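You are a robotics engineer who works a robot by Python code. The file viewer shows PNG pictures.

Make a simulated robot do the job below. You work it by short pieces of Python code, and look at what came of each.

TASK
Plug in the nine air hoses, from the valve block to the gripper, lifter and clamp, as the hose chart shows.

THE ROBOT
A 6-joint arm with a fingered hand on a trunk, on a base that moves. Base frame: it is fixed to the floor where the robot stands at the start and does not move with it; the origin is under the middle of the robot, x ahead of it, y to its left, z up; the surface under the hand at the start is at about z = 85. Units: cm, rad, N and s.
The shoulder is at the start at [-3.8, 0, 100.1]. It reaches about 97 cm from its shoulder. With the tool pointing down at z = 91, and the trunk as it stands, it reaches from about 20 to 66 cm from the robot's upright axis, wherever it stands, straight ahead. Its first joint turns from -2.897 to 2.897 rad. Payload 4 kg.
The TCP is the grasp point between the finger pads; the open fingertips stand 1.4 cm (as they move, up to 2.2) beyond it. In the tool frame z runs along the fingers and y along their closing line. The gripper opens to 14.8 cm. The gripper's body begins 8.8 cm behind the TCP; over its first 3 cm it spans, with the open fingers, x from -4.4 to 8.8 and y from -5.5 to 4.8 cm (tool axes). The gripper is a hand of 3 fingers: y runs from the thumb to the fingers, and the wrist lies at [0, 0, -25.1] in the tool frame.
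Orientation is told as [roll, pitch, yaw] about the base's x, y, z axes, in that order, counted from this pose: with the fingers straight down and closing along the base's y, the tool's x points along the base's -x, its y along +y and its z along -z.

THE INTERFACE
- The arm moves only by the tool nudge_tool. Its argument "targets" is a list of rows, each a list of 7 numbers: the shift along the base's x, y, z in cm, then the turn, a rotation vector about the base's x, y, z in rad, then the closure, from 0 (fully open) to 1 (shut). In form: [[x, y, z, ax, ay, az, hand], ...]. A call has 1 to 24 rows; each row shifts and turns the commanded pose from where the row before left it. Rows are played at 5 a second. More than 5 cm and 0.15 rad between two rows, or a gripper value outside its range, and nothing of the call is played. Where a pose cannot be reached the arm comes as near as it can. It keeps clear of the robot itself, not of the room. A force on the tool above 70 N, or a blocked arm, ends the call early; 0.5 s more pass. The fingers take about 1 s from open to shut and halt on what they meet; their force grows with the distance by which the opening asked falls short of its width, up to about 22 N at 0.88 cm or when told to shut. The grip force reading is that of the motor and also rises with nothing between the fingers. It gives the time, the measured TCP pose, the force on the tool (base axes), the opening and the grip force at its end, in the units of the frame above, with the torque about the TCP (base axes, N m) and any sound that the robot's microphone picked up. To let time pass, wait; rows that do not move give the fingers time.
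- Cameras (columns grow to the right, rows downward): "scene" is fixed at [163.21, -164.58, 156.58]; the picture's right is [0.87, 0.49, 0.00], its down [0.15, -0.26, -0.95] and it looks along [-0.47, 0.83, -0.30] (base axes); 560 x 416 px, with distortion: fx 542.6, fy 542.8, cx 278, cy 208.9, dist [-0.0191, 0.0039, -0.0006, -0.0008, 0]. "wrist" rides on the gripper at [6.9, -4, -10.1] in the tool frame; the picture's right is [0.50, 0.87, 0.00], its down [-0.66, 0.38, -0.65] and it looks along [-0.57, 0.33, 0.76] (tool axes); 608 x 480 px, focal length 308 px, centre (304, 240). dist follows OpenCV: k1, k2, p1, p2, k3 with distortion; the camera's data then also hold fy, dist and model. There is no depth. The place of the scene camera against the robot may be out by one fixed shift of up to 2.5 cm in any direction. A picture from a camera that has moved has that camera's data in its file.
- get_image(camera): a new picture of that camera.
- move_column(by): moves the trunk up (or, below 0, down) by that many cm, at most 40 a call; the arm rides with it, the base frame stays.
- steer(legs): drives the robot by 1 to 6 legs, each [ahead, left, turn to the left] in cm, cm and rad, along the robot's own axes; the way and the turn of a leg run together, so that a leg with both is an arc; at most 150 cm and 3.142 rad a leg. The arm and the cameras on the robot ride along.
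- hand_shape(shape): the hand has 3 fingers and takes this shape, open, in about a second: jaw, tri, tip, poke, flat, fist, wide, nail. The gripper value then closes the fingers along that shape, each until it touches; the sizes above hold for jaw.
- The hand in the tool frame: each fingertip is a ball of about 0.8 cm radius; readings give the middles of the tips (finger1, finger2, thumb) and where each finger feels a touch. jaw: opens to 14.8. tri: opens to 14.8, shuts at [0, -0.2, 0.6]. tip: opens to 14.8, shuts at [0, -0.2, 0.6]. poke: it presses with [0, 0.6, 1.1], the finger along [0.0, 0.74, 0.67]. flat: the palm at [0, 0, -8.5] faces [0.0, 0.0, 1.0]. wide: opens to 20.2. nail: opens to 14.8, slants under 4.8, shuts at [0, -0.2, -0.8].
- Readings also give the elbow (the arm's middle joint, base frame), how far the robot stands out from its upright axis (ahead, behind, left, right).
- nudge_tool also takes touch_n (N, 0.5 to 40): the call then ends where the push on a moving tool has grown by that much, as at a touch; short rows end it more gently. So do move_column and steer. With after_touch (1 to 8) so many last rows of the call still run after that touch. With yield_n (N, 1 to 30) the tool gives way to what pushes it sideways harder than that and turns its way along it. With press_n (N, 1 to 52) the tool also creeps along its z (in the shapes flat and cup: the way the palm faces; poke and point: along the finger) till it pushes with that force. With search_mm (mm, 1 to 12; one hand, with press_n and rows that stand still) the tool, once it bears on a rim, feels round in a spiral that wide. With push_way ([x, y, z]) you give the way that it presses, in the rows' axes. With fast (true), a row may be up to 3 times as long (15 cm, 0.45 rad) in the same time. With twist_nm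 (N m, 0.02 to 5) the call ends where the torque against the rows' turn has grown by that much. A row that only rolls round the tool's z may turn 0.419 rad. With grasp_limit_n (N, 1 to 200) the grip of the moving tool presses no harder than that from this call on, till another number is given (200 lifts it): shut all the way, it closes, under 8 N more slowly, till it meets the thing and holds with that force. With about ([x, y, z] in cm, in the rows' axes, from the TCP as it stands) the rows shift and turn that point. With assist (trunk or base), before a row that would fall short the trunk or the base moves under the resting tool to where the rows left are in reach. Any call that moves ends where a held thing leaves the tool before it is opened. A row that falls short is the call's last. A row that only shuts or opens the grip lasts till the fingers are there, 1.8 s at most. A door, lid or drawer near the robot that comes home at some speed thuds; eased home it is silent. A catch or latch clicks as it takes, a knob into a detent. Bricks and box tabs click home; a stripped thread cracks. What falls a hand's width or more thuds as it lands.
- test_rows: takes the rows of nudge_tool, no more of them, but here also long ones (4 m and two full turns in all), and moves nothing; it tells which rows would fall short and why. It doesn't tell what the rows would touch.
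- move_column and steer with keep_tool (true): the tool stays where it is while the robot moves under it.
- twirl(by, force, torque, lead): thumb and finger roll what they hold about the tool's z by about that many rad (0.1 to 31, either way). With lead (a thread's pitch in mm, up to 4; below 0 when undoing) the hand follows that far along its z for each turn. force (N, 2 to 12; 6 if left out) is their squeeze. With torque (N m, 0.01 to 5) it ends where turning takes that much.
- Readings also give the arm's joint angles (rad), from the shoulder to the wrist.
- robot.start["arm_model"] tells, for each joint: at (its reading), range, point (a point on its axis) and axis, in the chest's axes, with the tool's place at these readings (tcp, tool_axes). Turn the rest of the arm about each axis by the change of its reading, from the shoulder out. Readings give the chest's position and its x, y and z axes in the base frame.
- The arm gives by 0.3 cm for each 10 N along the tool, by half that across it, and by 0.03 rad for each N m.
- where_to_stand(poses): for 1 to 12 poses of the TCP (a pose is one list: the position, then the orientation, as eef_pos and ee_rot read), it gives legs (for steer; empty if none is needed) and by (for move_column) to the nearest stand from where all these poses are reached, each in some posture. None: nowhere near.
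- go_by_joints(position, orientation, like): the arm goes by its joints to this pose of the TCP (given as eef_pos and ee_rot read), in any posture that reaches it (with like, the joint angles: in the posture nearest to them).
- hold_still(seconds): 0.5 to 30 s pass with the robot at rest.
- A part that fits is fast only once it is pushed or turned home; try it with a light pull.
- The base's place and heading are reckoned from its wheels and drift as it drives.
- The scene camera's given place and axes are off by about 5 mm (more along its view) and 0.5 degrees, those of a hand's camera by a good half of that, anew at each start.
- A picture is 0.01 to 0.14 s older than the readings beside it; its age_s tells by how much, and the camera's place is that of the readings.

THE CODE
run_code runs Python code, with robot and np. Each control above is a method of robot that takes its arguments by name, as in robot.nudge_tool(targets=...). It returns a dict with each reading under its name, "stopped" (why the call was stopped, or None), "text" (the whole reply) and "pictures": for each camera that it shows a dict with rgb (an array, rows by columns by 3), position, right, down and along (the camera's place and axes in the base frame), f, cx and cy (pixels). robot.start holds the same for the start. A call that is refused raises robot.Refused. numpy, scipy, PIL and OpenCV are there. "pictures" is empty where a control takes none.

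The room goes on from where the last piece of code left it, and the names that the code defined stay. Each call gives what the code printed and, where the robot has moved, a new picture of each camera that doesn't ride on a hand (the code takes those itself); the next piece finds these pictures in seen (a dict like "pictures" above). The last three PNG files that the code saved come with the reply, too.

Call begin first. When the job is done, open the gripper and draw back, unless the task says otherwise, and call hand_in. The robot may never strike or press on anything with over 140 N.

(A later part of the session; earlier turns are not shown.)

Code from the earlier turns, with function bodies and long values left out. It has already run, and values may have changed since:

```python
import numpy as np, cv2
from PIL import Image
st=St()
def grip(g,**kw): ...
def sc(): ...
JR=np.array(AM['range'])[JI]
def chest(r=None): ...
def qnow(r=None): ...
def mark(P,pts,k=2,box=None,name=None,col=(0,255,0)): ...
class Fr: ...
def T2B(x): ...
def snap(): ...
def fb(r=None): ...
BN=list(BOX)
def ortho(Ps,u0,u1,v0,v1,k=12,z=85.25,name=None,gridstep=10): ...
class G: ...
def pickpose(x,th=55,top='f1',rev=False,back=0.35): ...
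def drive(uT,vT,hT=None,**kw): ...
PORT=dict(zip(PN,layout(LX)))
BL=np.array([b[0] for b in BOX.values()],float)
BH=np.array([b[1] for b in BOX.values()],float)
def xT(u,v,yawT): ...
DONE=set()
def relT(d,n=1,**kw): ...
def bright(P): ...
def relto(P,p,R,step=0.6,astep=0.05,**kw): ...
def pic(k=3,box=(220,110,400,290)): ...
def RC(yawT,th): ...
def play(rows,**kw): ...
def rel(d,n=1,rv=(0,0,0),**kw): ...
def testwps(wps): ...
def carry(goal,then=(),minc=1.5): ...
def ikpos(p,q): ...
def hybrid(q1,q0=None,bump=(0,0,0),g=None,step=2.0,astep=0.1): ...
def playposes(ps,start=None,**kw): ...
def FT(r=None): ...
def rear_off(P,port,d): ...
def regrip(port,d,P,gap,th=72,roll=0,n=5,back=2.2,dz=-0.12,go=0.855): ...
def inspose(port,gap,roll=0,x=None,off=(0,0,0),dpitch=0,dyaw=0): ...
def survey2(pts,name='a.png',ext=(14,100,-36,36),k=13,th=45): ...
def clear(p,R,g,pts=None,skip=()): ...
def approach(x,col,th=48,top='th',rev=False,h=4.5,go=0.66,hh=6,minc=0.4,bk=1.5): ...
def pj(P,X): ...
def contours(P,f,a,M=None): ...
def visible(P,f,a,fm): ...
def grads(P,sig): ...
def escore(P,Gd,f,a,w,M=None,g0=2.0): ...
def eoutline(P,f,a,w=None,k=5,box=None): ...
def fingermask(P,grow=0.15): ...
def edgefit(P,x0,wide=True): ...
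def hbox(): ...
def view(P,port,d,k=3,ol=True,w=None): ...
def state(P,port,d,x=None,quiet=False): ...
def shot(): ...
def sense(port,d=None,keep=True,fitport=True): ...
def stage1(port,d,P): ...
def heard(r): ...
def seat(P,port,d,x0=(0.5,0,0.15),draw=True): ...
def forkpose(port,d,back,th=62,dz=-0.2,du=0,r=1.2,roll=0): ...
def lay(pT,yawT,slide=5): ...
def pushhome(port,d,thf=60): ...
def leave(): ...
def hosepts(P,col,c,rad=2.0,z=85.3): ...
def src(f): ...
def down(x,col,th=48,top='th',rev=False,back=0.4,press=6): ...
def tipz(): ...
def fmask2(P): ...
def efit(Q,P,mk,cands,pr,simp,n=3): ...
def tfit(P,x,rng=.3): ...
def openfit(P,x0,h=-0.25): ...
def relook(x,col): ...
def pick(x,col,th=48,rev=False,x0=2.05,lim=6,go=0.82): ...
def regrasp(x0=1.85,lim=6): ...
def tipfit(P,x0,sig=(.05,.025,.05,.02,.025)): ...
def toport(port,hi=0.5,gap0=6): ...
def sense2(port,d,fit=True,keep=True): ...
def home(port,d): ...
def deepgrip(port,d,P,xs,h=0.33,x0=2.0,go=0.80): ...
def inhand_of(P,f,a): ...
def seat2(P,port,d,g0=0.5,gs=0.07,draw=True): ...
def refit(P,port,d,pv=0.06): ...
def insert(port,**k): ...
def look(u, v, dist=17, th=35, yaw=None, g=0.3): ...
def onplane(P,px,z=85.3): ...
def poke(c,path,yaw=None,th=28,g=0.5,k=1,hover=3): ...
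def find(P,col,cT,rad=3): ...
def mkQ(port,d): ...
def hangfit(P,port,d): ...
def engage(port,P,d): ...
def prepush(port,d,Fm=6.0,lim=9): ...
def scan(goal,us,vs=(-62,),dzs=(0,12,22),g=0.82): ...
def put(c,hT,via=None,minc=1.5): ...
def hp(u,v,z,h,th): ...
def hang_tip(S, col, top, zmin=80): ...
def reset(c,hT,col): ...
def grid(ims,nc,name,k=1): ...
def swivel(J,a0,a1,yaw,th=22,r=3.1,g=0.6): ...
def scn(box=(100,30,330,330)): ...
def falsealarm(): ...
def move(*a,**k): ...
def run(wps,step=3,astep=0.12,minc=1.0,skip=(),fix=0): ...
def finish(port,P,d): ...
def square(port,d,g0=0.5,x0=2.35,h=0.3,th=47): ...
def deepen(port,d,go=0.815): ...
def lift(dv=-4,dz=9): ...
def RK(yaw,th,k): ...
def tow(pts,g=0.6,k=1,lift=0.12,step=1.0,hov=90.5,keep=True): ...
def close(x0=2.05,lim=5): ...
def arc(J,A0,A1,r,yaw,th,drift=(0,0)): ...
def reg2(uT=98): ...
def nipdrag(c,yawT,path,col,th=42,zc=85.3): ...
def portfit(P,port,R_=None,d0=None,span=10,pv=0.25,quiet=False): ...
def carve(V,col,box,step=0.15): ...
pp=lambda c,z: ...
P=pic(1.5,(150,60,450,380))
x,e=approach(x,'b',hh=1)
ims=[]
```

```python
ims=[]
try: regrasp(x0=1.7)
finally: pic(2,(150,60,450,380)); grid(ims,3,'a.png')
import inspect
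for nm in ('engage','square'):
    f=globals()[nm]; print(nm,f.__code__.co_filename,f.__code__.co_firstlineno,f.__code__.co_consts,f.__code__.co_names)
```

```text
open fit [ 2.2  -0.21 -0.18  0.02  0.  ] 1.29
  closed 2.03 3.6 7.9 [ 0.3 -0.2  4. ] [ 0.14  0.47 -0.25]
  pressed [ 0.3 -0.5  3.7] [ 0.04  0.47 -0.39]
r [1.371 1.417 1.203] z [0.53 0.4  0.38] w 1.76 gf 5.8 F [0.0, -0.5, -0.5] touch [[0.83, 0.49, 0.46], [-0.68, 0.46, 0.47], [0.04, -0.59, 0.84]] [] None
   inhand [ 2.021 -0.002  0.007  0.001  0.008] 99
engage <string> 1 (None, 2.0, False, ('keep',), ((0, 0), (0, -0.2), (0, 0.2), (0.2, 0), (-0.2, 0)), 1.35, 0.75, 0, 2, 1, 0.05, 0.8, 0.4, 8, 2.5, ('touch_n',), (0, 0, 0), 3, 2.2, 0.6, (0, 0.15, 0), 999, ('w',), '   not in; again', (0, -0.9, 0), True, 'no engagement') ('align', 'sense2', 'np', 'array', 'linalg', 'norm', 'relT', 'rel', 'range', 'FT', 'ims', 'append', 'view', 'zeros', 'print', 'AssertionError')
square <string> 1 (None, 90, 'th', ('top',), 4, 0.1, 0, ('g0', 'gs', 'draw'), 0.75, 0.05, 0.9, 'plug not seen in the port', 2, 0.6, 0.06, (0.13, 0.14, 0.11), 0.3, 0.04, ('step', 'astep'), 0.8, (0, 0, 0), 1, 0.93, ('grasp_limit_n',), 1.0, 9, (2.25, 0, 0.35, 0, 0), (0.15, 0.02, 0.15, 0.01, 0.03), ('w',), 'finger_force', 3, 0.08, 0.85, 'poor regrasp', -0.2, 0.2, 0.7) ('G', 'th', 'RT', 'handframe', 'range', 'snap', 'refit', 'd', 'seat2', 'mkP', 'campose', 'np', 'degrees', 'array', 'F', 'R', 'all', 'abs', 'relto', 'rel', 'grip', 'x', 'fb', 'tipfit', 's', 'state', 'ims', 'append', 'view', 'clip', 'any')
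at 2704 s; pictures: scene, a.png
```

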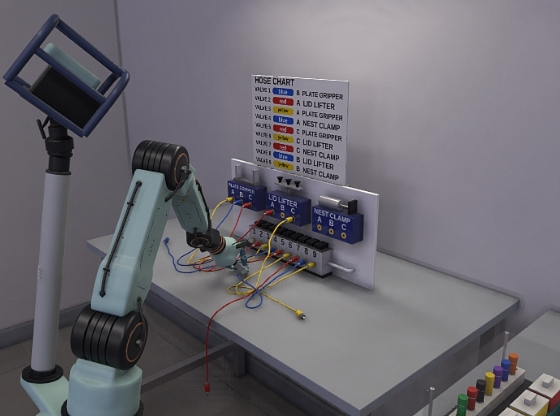

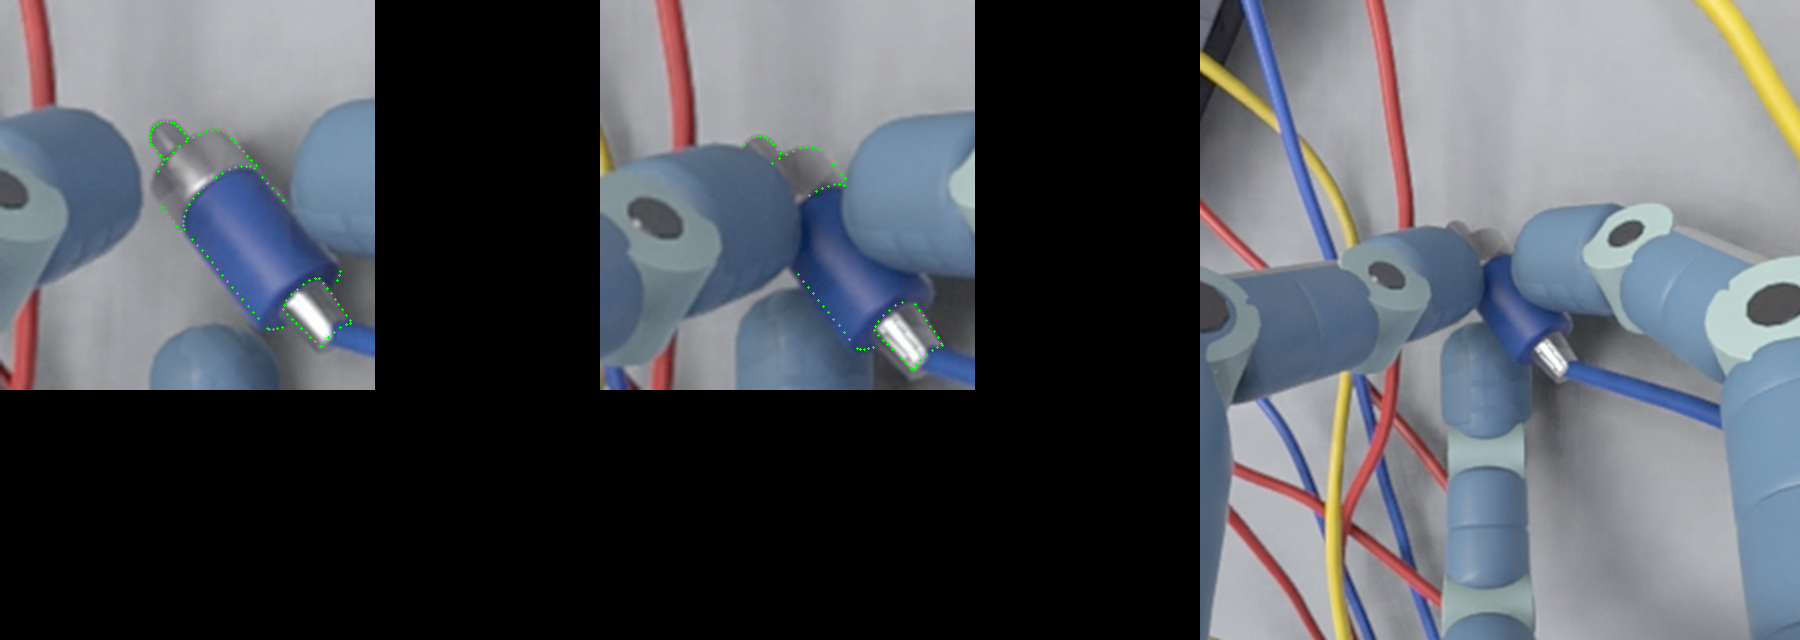

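```python
ims=[]
try:
    lift(-4,9); fb(); shot()
    move(hp(83.5,-11,102,92,48),step=1.5); fb(); shot()
    P,d=toport('lB',hi=0.8)
finally: ims.append(mark(sc(),[],3,(190,190,330,320))); grid(ims,3,'a.png'); Image.fromarray(mark(bright(snap()),[],1.5)).save('b.png')
```

```text
r [1.371 1.374 1.121] z [0.53 0.51 0.38] w 1.58 gf 6.0 F [-0.8, 0.4, -0.5] touch [[0.81, 0.42, 0.52], [-0.63, 0.62, 0.54], [0.04, -0.57, 0.78]] [] None
   inhand [ 2.018 -0.003 -0.009 -0.016 -0.001] 82
move [-0.71  0.04  1.87  2.   -0.63  1.43] (11.11, 'tip1', 'table') (0, 0, 0) cost 1.0 up -0.66
r [1.371 1.374 1.121] z [0.53 0.51 0.38] w 1.58 gf 5.2 F [-0.3, -0.1, -0.1] touch [[0.87, 0.48, 0.5], [-0.61, 0.65, 0.55], [0.05, -0.65, 0.87]] [] None
   inhand [ 2.037  0.008  0.002 -0.013  0.016] 78
move [-0.56  0.22  1.58  2.22 -0.59  1.13] (5.07, 'tip0', 'lC') (0, 0, 0) cost 1.3 up -0.67
r [1.371 1.374 1.121] z [0.53 0.51 0.38] w 1.58 gf 6.2 F [-0.1, -0.2, 0.3] touch [[0.81, 0.52, 0.53], [-0.71, 0.56, 0.56], [0.14, -0.56, 0.76]] [] None
   inhand [ 2.037  0.002  0.009 -0.023  0.006] 88
   port lB d [0.013 0.064 0.158] R 0.95 {'lB': 36} rms 0.007
   gap 2.65 tip 0.04 0.01 rear 0.01 0.06 yaw -0.5 pitch -0.8 | d [0.01 0.06 0.16] x [ 2.03 -0.    0.01 -0.03 -0.  ] s 96 F [-0.5 -0.  -0.1]
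at 2711 s; pictures: scene, a.png, b.png
```

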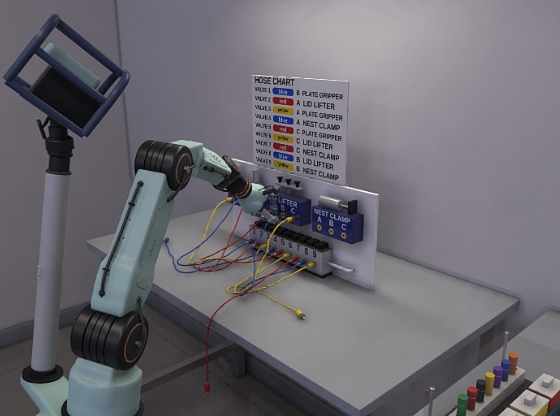

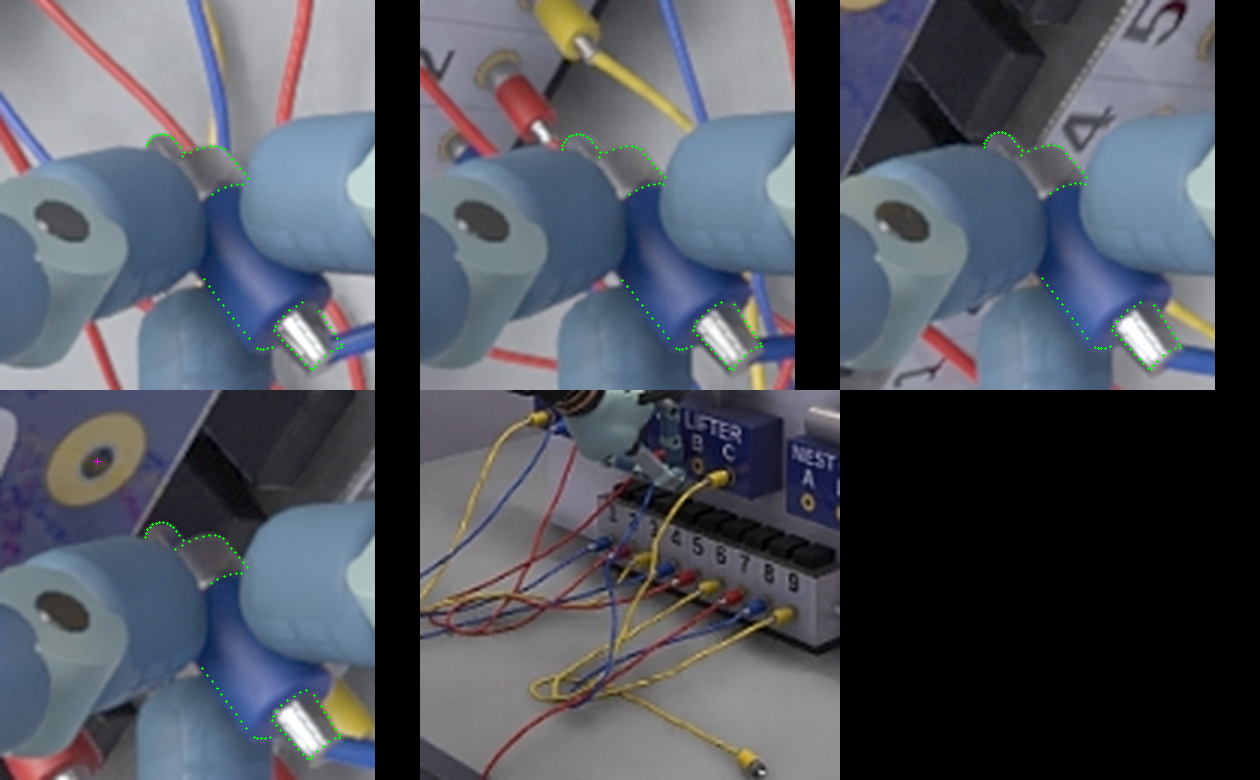

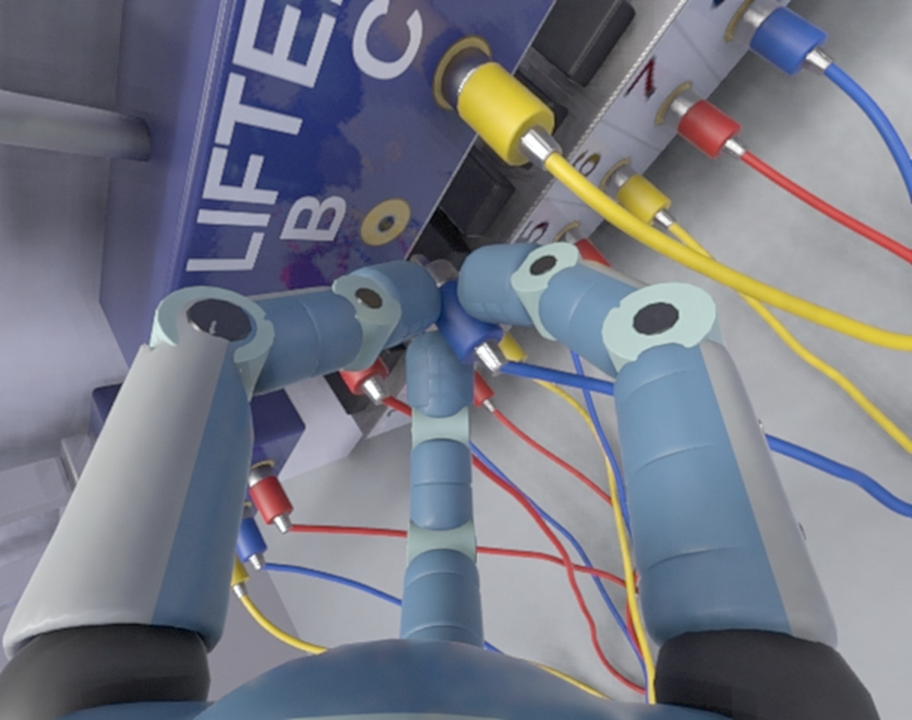

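```python
ims=[]
try:
    P,d=engage('lB',P,d); G.d=d
    Fp=prepush('lB',d,Fm=7.0); fb()
finally: grid(ims,3,'a.png')
```

```text
gap 2.05 tip -0.03 -0.09 rear -0.02 -0.08 yaw 0.1 pitch -0.1 | d [0.03 0.08 0.14] x [ 2.04  0.    0.01 -0.02 -0.  ] s 79 F [-0.3  0.1 -0.2]
   gap 1.27 tip 0.04 -0.02 rear 0.05 -0.01 yaw 0.2 pitch -0.1 | d [0.03 0.08 0.17] x [ 2.04  0.    0.01 -0.02 -0.  ] s 79 F [ 0.5 -0.2 -0.7]
   gap 0.66 tip 0.01 0.06 rear 0.02 0.07 yaw 0.2 pitch -0.2 | d [0.01 0.06 0.08] x [ 2.04  0.    0.01 -0.02 -0.  ] s 79 F [-0.1 -0.3 -0.3]
   gap 0.59 tip -0.05 0.03 rear -0.03 0.04 yaw 0.3 pitch -0.1 | d [0.01 0.04 0.1 ] x [ 2.04  0.    0.01 -0.02 -0.  ] s 79 F [-0.1 -2.6 -0.2]
   prepush [[0.1, -2.6, -0.2], [0.6, -4.3, 0.4], [0.2, -6.4, 0.5], [0.2, -7.0, 0.5]]
   gap 0.48 tip -0.02 0.17 rear -0.05 0.21 yaw -0.6 pitch -0.9 | d [0.01 0.04 0.1 ] x [ 1.85  0.02 -0.03 -0.04 -0.02] s 72 F [ 0.2 -7.   0.5]
r [1.371 1.289 0.791] z [0.53 0.47 0.34] w 1.53 gf 8.9 F [-1.3, -7.2, 0.0] touch [[0.67, 0.58, 0.49], [-0.69, 0.58, 0.52], [0.03, -0.26, 0.72]] [] None
at 2720 s; pictures: scene, a.png
```

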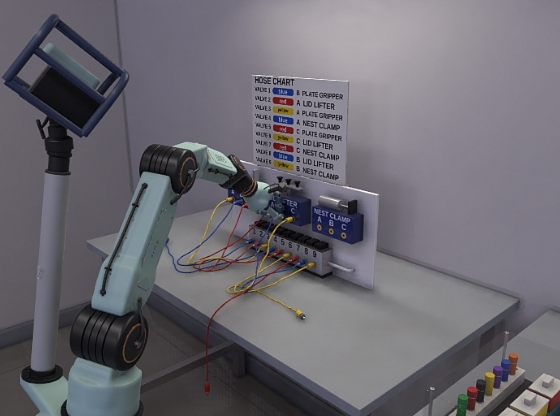

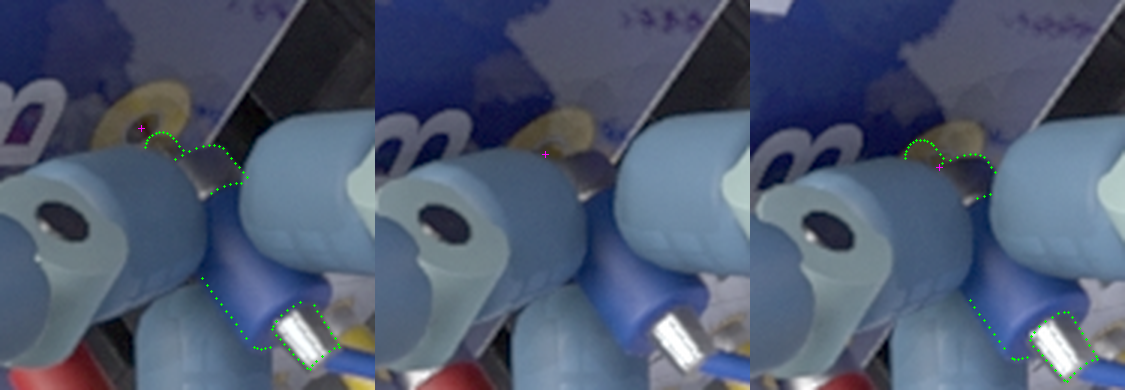

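```python
ims=[]
try:
    relT([0,0.13,0],1); rel([0,0,0],2); fb(); Fp=-FT()[1]
    P=snap(); G.x,G.s,w=tipfit(P,G.x,(.2,.04,.15,.04,.08)); state(P,'lB',d); ims.append(view(P,'lB',d,w=w))
    assert Fp>5.5
    st.g=0.815; rel([0,0,0],2); pic(3,hbox()); relT([0,-(2.4-G.x[0])-0.025*Fp-0.05,0],2); rel([0,0,0],1); pic(3,hbox())
    d=square('lB',d); G.d=d
finally: grid(ims,3,'a.png')
```

```text
r [1.427 1.38  0.81 ] z [0.37 0.51 0.15] w 1.6 gf 9.0 F [-2.1, -8.0, -0.2] touch [[0.7, 0.66, 0.47], [-0.72, 0.7, 0.52], [0.05, -0.2, 0.65]] [] None
   gap 0.49 tip -0.06 0.16 rear -0.06 0.19 yaw -0.1 pitch -0.5 | d [0.01 0.04 0.1 ] x [ 1.76  0.03 -0.08 -0.03 -0.01] s 74 F [-0.6 -8.5  0. ]
   seat lB: gap 0.55 yaw 2.0 pitch -2.7 off -0.05 0.01 score 130/110 inhand [ 2.26 -0.11  0.04  0.01 -0.07]
   seat lB: gap 0.56 yaw 2.1 pitch -2.7 off -0.03 0.01 score 123/98 inhand [ 2.29  0.1   0.46  0.04 -0.05]
r [1.364 1.568 1.36 ] z [0.48 0.49 0.47] w 1.38 gf 9.2 F [0.5, 1.5, 0.7] touch [[0.59, 0.55, 0.37], [-0.84, 0.68, 0.51], [-0.02, -0.91, 0.98]] [] None
   gap 0.59 tip 0.07 0.10 rear 0.12 0.08 yaw 0.9 pitch 0.3 | d [0.09 0.04 0.24] x [2.2  0.01 0.41 0.02 0.  ] s 83 F [0.4 1.1 0.5]
at 2729 s; pictures: scene, a.png
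```

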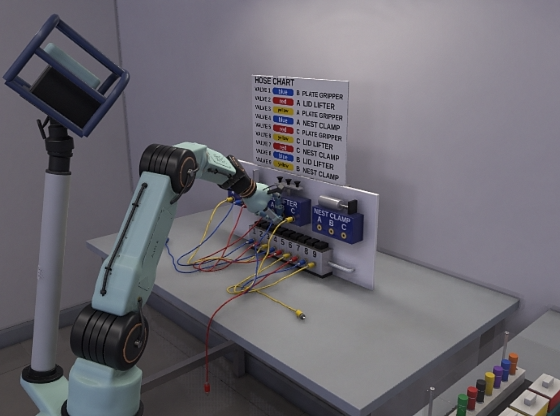

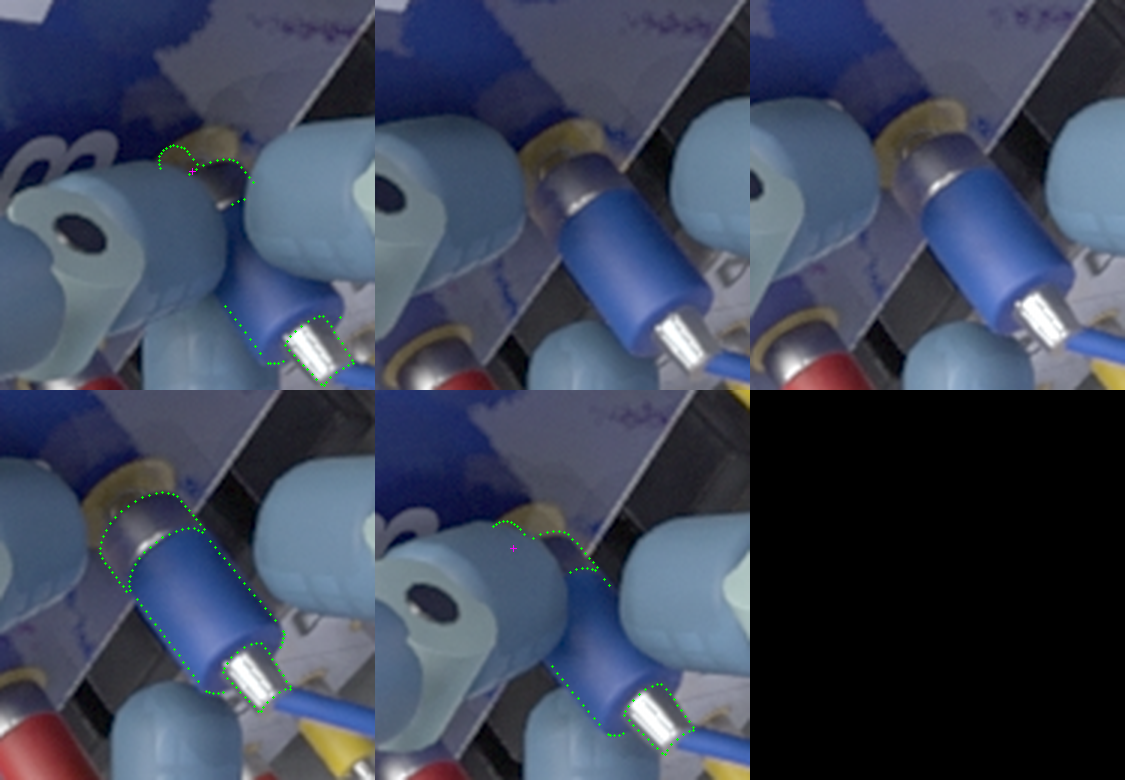

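```python
ims=[]
try:
    d=home('lB',d); print(sorted(DONE))
finally: grid(ims,3,'a.png')
```

```text
push [[0, -1, 2], [1, -7, 3], [-1, -9, 2], [1, -12, 2], [0, -15, 1], [1, -17, 1], [2, -13, 2], ['heard: snap']] [-0.05  0.9   0.32] None
   pull [-4.2, -1.5, 0.3, 3.8]
   seat lB: gap 0.05 yaw 0.9 pitch -2.2 off -0.02 0.03 score 111/90
['gA', 'gB', 'gC', 'lA', 'lB', 'lC', 'v1', 'v2', 'v3', 'v4', 'v5', 'v6', 'v7', 'v8', 'v9']
at 2742 s; pictures: scene, a.png
```

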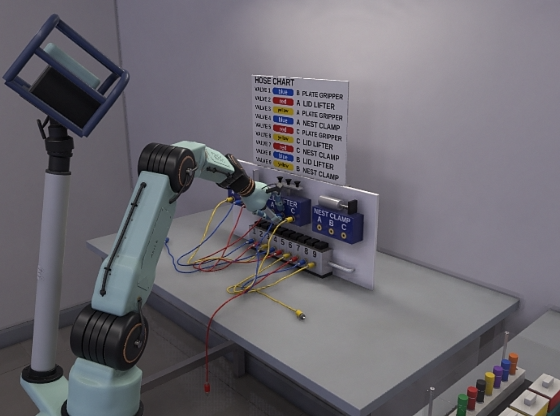

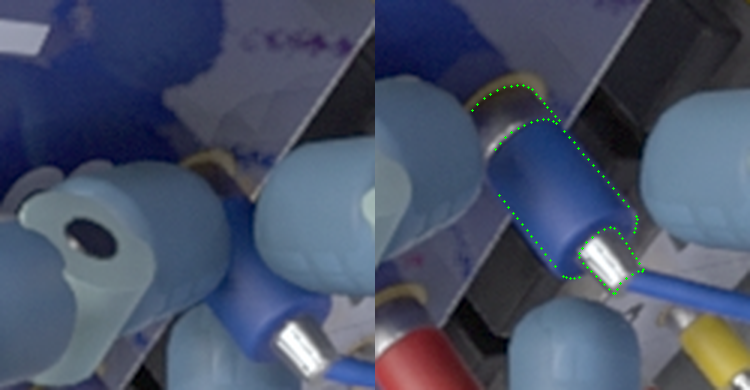

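```python
ims=[]
leave(); relT([0,-7,3],3)
Ps=survey2([(88,-24,106),(106,-24,106)],ext=(66,126,-38,10),k=20,th=35)
```

```text
move [-0.59 -0.34  2.08 -0.21  0.62  2.24] (14.29, 'tip2', 'ltop') (0, 0, 0) cost 6.0 up -0.44
Traceback (most recent call last):
  File "code267", line 4, in <module>
    Ps=survey2([(88,-24,106),(106,-24,106)],ext=(66,126,-38,10),k=20,th=35)
  File "code75", line 13, in survey2
    move((T2B([u,v,z]),RC(yw,th)),step=3,astep=0.13,minc=2)
    ~~~~^^^^^^^^^^^^^^^^^^^^^^^^^^^^^^^^^^^^^^^^^^^^^^^^^^^
  File "code185", line 7, in move
    try: return _move0(*a,**k)
                ~~~~~~^^^^^^^^
  File "code72", line 39, in move
    assert opts,'no move'
           ^^^^
AssertionError: no move
at 2750 s; pictures: scene
```

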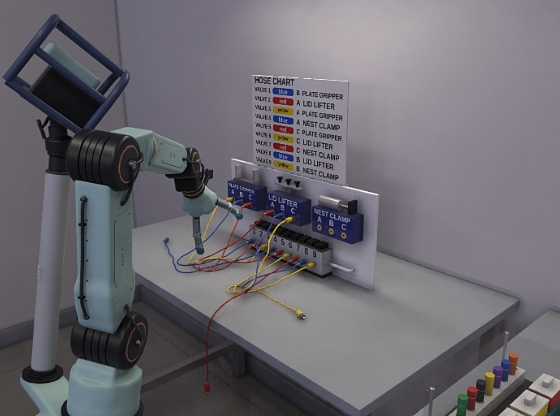

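```python
P0=snap()
Ps=survey2([(104,-17,106)],ext=(66,126,-38,10),k=20,th=30)
Image.fromarray(ortho([P0]+Ps,66,126,-38,10,k=20)).save('a.png')
grid([mark(bright(p),[],1.4) for p in [P0]+Ps],2,'b.png')
```

```text
move [-0.15 -0.27  1.95 -0.05  0.73  2.13] (15.41, 'tip1', 'table') (0, 0, 0) cost 1.0 up -0.83
y T [114.2  -14.74] yawT -15.6 e 0.016
at 2752 s; pictures: scene, a.png, b.png
```

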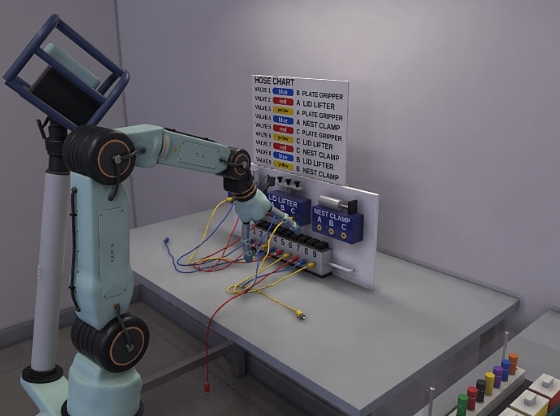

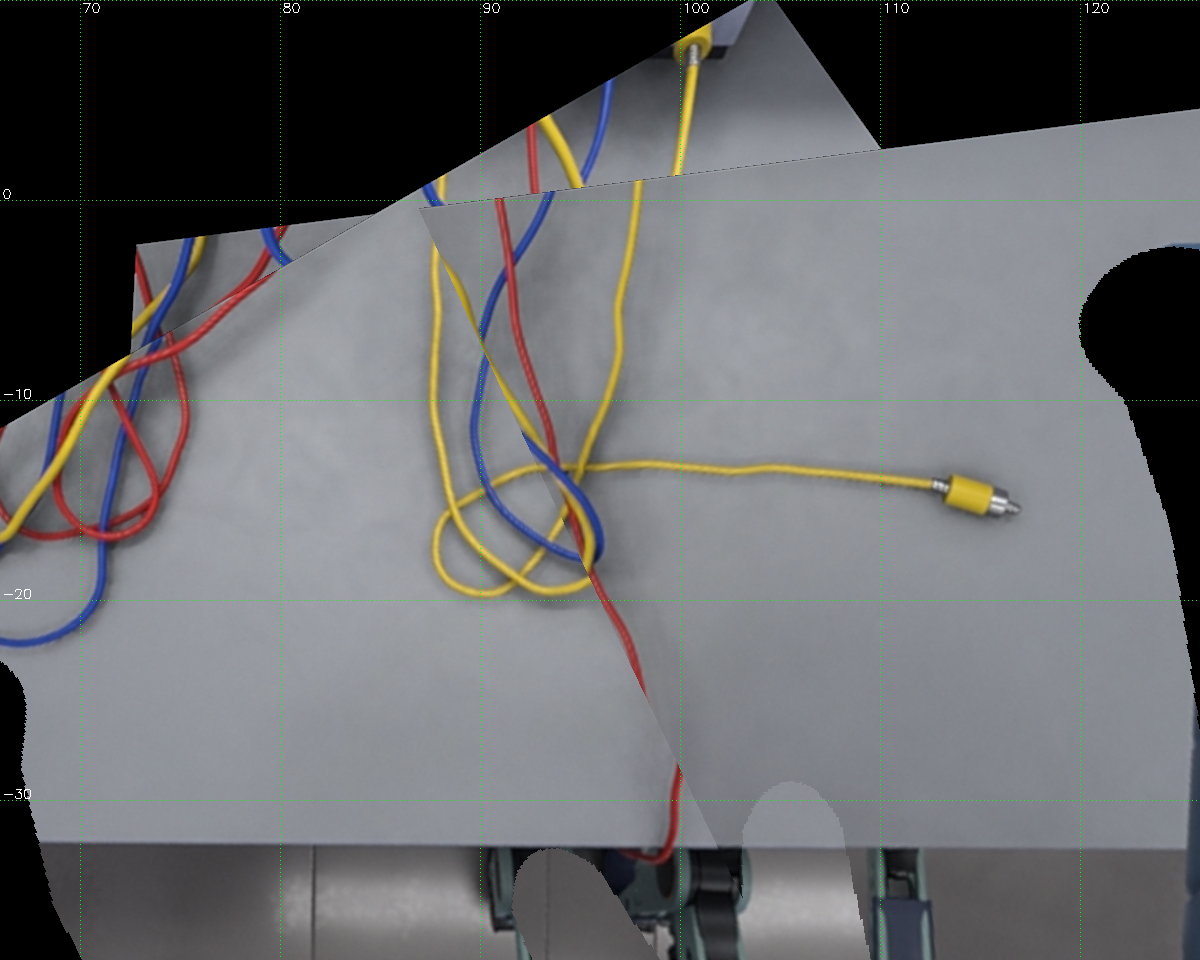

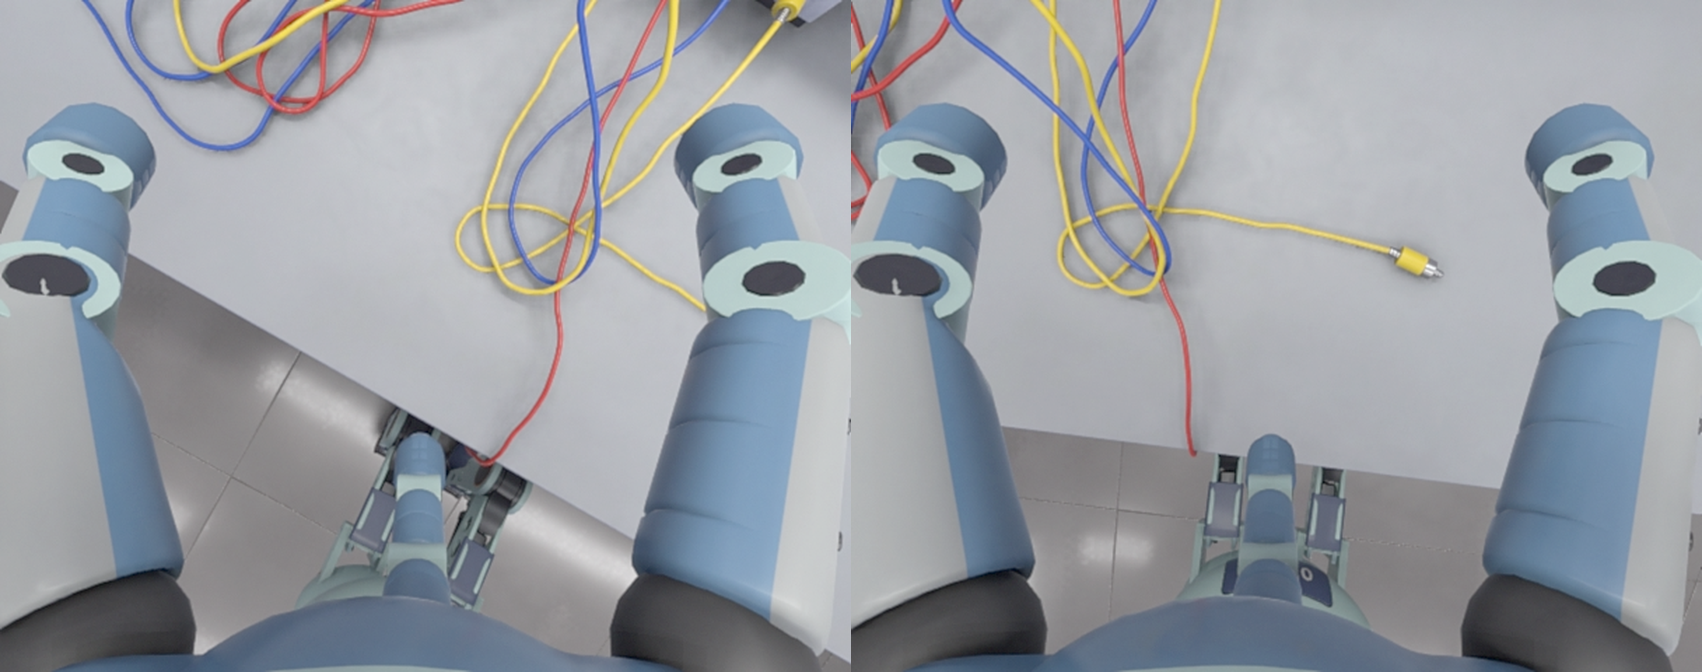

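```python
xy=xT(114.2,-14.7,-15.6); G.x=np.array([2.05,0,0,0,0])
print('pick'); scan(pickpose(xy,48,'th'),[72,78,84],[-61],[0])
for p in ('cA','cB','cC'):
    print(p); scan(inspose(p,0.0),[72,78,84],[-61],[0])
print('b3'); scan(pickpose(xT(42.3,-11.6,136),48,'th'),[72,78,84],[-61],[0])
print(st.r['stands out'],chest()[0],BN,BL,BH)
```

```text
pick
72 -61 0 [([0.41, 0.62, 1.37, 2.24, -1.04, 1.95], 0.62, (9.03, 'wrist', 'lC')), ([0.41, 0.62, 1.37, -0.9, 1.04, -1.19], 0.97, (9.03, 'wrist', 'lC'))]
78 -61 0 [([0.32, 0.56, 1.48, 2.23, -1.08, 2.05], 0.63, (9.03, 'wrist', 'lC')), ([0.32, 0.56, 1.48, -0.91, 1.08, -1.09], 0.92, (9.03, 'wrist', 'lC'))]
84 -61 0 [([0.21, 0.52, 1.55, 2.24, -1.14, 2.14], 0.62, (9.03, 'wrist', 'lC')), ([0.21, 0.52, 1.55, -0.9, 1.14, -1.0], 0.87, (9.03, 'wrist', 'lC'))]
cA
72 -61 0 [([0.55, 0.43, 1.26, -2.32, -0.67, -1.01], 0.54, (-0.8, 'tip2', 'clamp')), ([0.55, 0.43, 1.26, 0.82, 0.67, 2.13], 0.87, (-0.8, 'tip2', 'clamp'))]
78 -61 0 [([0.45, 0.34, 1.39, -2.36, -0.57, -0.95], 0.5, (-0.8, 'tip2', 'clamp')), ([0.45, 0.34, 1.39, 0.78, 0.57, 2.19], 0.81, (-0.8, 'tip2', 'clamp'))]
84 -61 0 [([0.34, 0.27, 1.49, -2.45, -0.48, -0.82], 0.41, (-0.8, 'tip2', 'clamp')), ([0.34, 0.27, 1.49, 0.69, 0.48, 2.32], 0.68, (-0.8, 'tip2', 'clamp'))]
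cB
72 -61 0 [([0.63, 0.51, 1.12, -2.32, -0.76, -1.03], 0.54, (-0.8, 'tip2', 'clamp')), ([0.63, 0.51, 1.12, 0.82, 0.76, 2.11], 0.89, (-0.8, 'tip2', 'clamp'))]
78 -61 0 [([0.53, 0.41, 1.29, -2.33, -0.65, -1.0], 0.53, (-0.8, 'tip2', 'clamp')), ([0.53, 0.41, 1.29, 0.81, 0.65, 2.14], 0.86, (-0.8, 'tip2', 'clamp'))]
84 -61 0 [([0.43, 0.33, 1.41, -2.37, -0.55, -0.93], 0.49, (-0.8, 'tip2', 'clamp')), ([0.43, 0.33, 1.41, 0.77, 0.55, 2.21], 0.79, (-0.8, 'tip2', 'clamp'))]
cC
72 -61 0 [([0.69, 0.62, 0.94, -2.33, -0.86, -1.02], 0.53, (-0.8, 'tip2', 'clamp')), ([0.69, 0.62, 0.94, 0.81, 0.86, 2.13], 0.88, (-0.8, 'tip2', 'clamp'))]
78 -61 0 [([0.61, 0.49, 1.16, -2.32, -0.74, -1.03], 0.54, (-0.8, 'tip2', 'clamp')), ([0.61, 0.49, 1.16, 0.82, 0.74, 2.12], 0.89, (-0.8, 'tip2', 'clamp'))]
84 -61 0 [([0.52, 0.39, 1.32, -2.33, -0.63, -0.99], 0.53, (-0.8, 'tip2', 'clamp')), ([0.52, 0.39, 1.32, 0.81, 0.63, 2.15], 0.85, (-0.8, 'tip2', 'clamp'))]
b3
72 -61 0 [([-0.41, 0.27, 2.06, -1.02, -0.28, -2.48], 0.51, (13.62, 'cam', 'gA')), ([-0.41, 0.27, 2.06, 2.12, 0.28, 0.66], 0.51, (13.62, 'cam', 'gA'))]
78 -61 0 [([-0.54, 0.33, 1.97, -0.8, -0.19, -2.62], 0.38, (13.62, 'cam', 'gA')), ([-0.54, 0.33, 1.96, 2.34, 0.19, 0.52], 0.52, (13.62, 'cam', 'gA'))]
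84 -61 0 [([-0.65, 0.4, 1.85, 2.7, 0.1, 0.23], 0.16, (13.62, 'cam', 'gA')), ([-0.65, 0.4, 1.85, -0.44, -0.11, -2.91], 0.09, (13.62, 'cam', 'gA'))]
[50.1, 31.7, 35.6, 26.0] [ 84.5  -91.21  98.13] ['panel', 'chart', 'grip', 'lift', 'clamp', 'gtop', 'ltop', 'ctop', 'valve', 'sol', 'pipe', 'table', 'wall', 'post', 'post2'] [[  51.6   11.7   85. ]
 [  63.2   11.4  114. ]
 [  56.3    6.4   99. ]
 [  77.3    6.4   99. ]
 [  98.3    6.4   99. ]
 [  57.     7.   107. ]
 [  78.5    7.   107. ]
 [  99.     7.   107. ]
 [  67.3    6.4   85. ]
 [  68.     7.    94. ]
 [ 101.     7.5   87. ]
 [  15.   -32.5   80. ]
 [-100.    38.4    0. ]
 [  63.8   13.    85. ]
 [ 100.    13.    85. ]] [[118.   13.6 114.7]
 [105.8  13.6 145.5]
 [ 71.1  12.  107.6]
 [ 92.1  12.  107.6]
 [113.1  12.  107.6]
 [ 69.   12.  114. ]
 [ 90.   12.  113.5]
 [112.   12.  112. ]
 [102.1  12.   93.8]
 [101.   12.   96. ]
 [112.   12.   91. ]
 [152.   38.5  85. ]
 [300.   60.  250. ]
 [ 69.   16.2 145. ]
 [105.5  16.2 145. ]]
at 2752 s; pictures: none, as the robot has not moved
```

```python
ims=[]
relT([0,-3,5],3)
drive(108.7,-65); drive(75,-65); drive(75,-61,90)
P=reg2(103); Image.fromarray(mark(bright(P),[T2B(PORT[k]) for k in PORT],2)).save('a.png')
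```

```text
robot at T [109.394 -65.349] 89.5 [47.0, 31.7, 35.6, 26.0] None
robot at T [ 74.695 -64.639] 89.7 [47.1, 31.7, 35.6, 26.0] None
robot at T [ 74.743 -61.279] 89.8 [47.0, 31.7, 35.6, 26.0] None
move [ 0.38 -0.32  2.38  0.02 -0.44  2.16] (16.24, 'tip1', 'table') (0, 0, 0) cost 2.5 up -0.24
register n 3 shift at panel [-0.409  0.338  0.   ] dz 0.08 dyaw -0.07 rms 0.19
at 2763 s; pictures: scene, a.png
```

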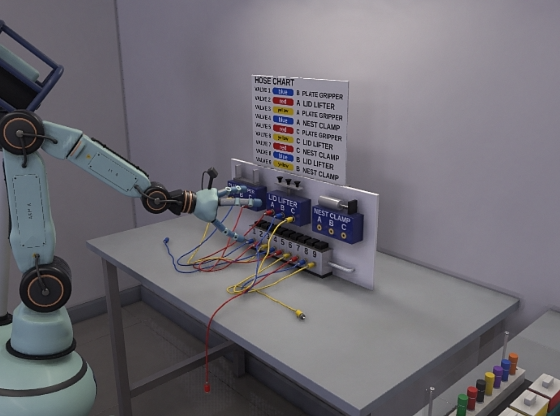

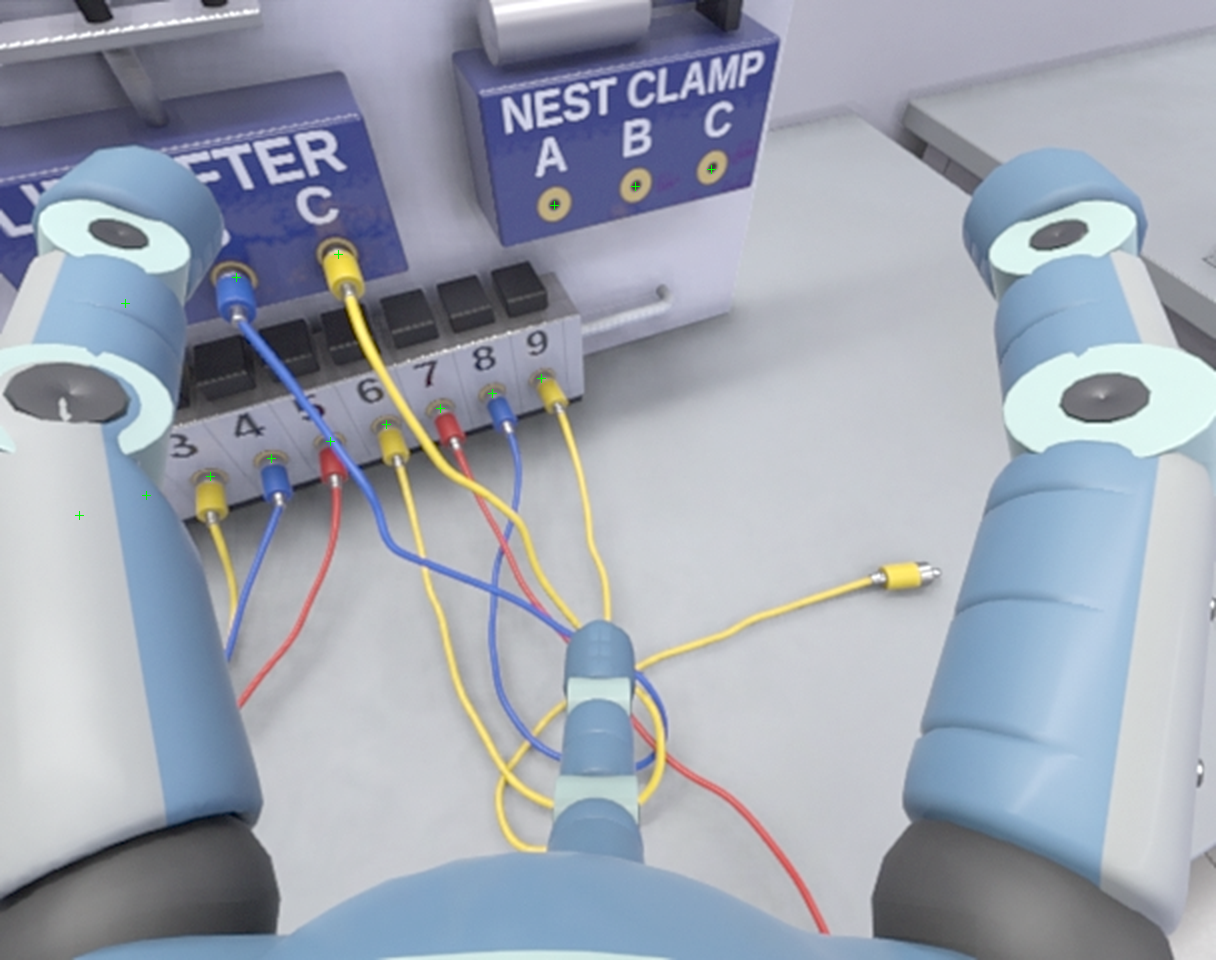

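```python
ims=[]
x=find(P,'y',(114.2,-14.7),3)
grip(0.66)
move(hp(111,-16,101,-5,48),then=[pickpose(x,48,'th')],step=3,astep=0.13)
x,e=approach(x,'y',hh=2); print(qnow()); pic(2,(150,60,450,380)); grid(ims,3,'a.png')
```

```text
T [114.37 -14.93] yawT -23.7 e 0.988
move [ 0.36  0.28  1.51  2.29 -1.09  1.7 ] (14.67, 'tip0', 'table') (0, 0, 0) cost 4.9 up -0.22
move [ 0.33  0.59  1.23  2.34 -1.32  1.95] (5.36, 'tip0', 'table') (0, 0, 0) cost 1.2 up -0.67
T [114.36 -14.87] yawT -14.5 e 0.021
T [114.34 -14.88] yawT -14.0 e 1.217
[ 0.354  0.606  1.25   2.337 -1.278  1.953]
at 2771 s; pictures: scene, a.png
```

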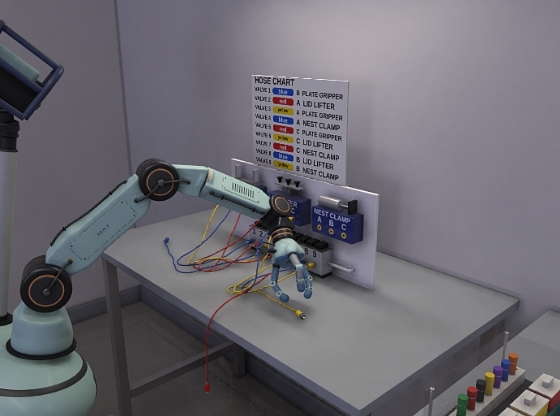

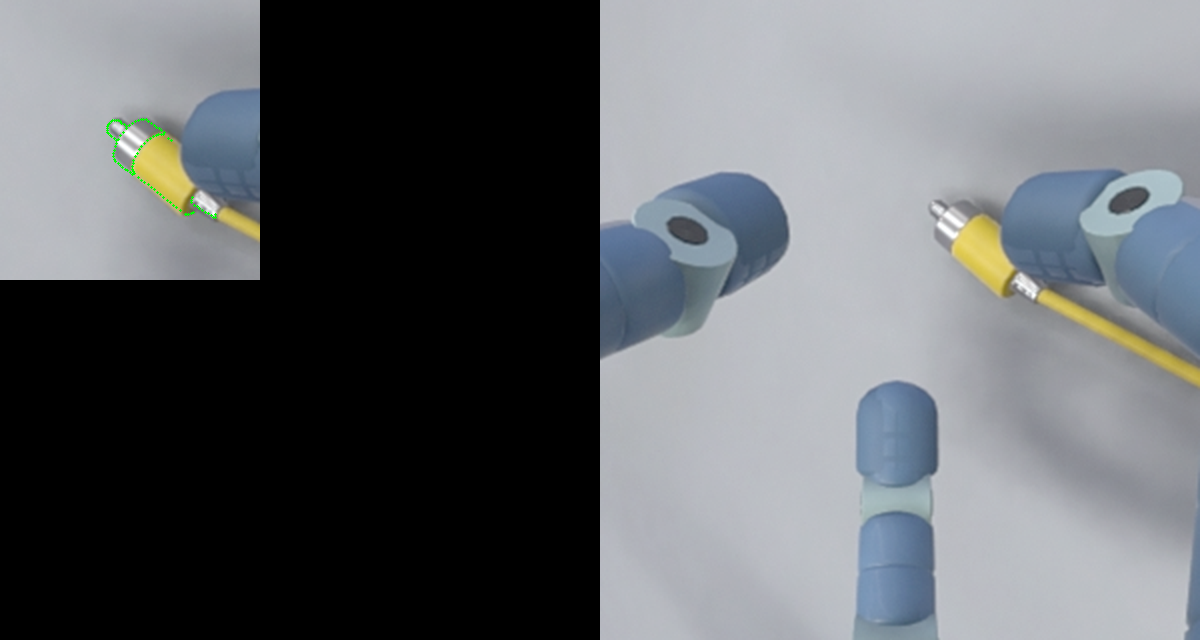

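```python
ims=[]
try: pick(x,'y',x0=1.9)
finally: pic(2,(150,60,450,380)); grid(ims,3,'a.png')
```

```text
hover fit [-0.02  0.08 -0.01] 1.22
  touch at [ 0.15 -0.12  0.27] None
  open fit [ 1.77 -0.02 -0.28 -0.01 -0.01] 1.19
  closed 2.01 4.2 6.2 [-0.3  0.2  3.6] [-0.03  0.08 -0.24]
  pressed [ 0.4 -0.2  2.9] [-0.09  0.05 -0.24]
r [1.412 1.467 1.14 ] z [0.45 0.52 0.36] w 1.55 gf 4.8 F [-0.3, 0.1, -0.6] touch [[0.66, 0.56, 0.54], [-0.82, 0.56, 0.63], [-0.07, -0.52, 0.81]] [] None
   inhand [ 2.141 -0.018  0.07   0.122  0.004] 89
at 2785 s; pictures: scene, a.png
```

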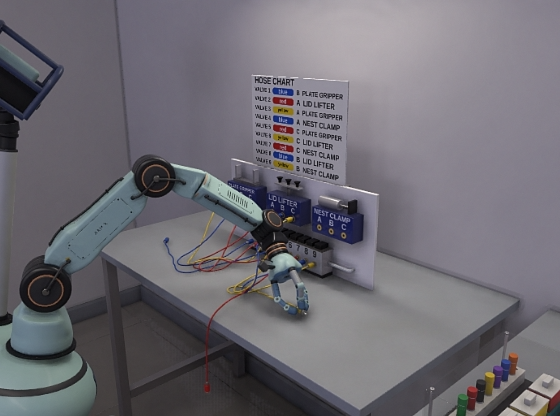

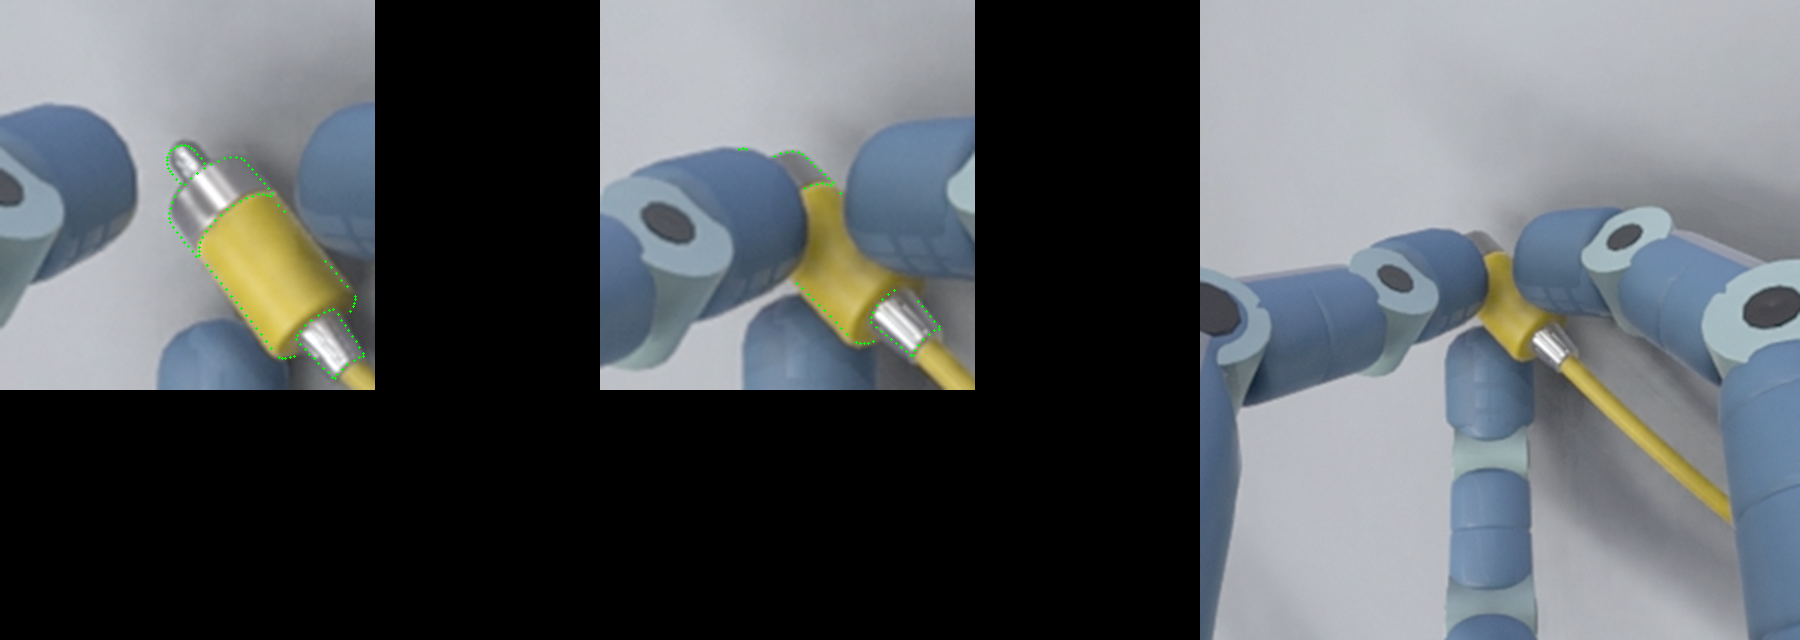

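```python
ims=[]
try: regrasp(x0=1.8)
finally: pic(2,(150,60,450,380)); grid(ims,3,'a.png')
```

```text
open fit [ 2.2   0.17 -0.1   0.14  0.01] 1.33
  closed 1.93 3.7 9.7 [-0.9  0.2  5.5] [ 0.4   0.05 -0.29]
  pressed [0.8 0.6 8. ] [ 0.31  0.07 -0.4 ]
r [1.395 1.388 1.052] z [0.49 0.56 0.37] w 1.52 gf 5.9 F [-0.2, 0.4, 0.5] touch [[0.64, 0.5, 0.6], [-0.77, 0.62, 0.59], [-0.05, -0.62, 0.93]] [] None
   inhand [ 1.907  0.011  0.205  0.006 -0.04 ] 99
at 2798 s; pictures: scene, a.png
```

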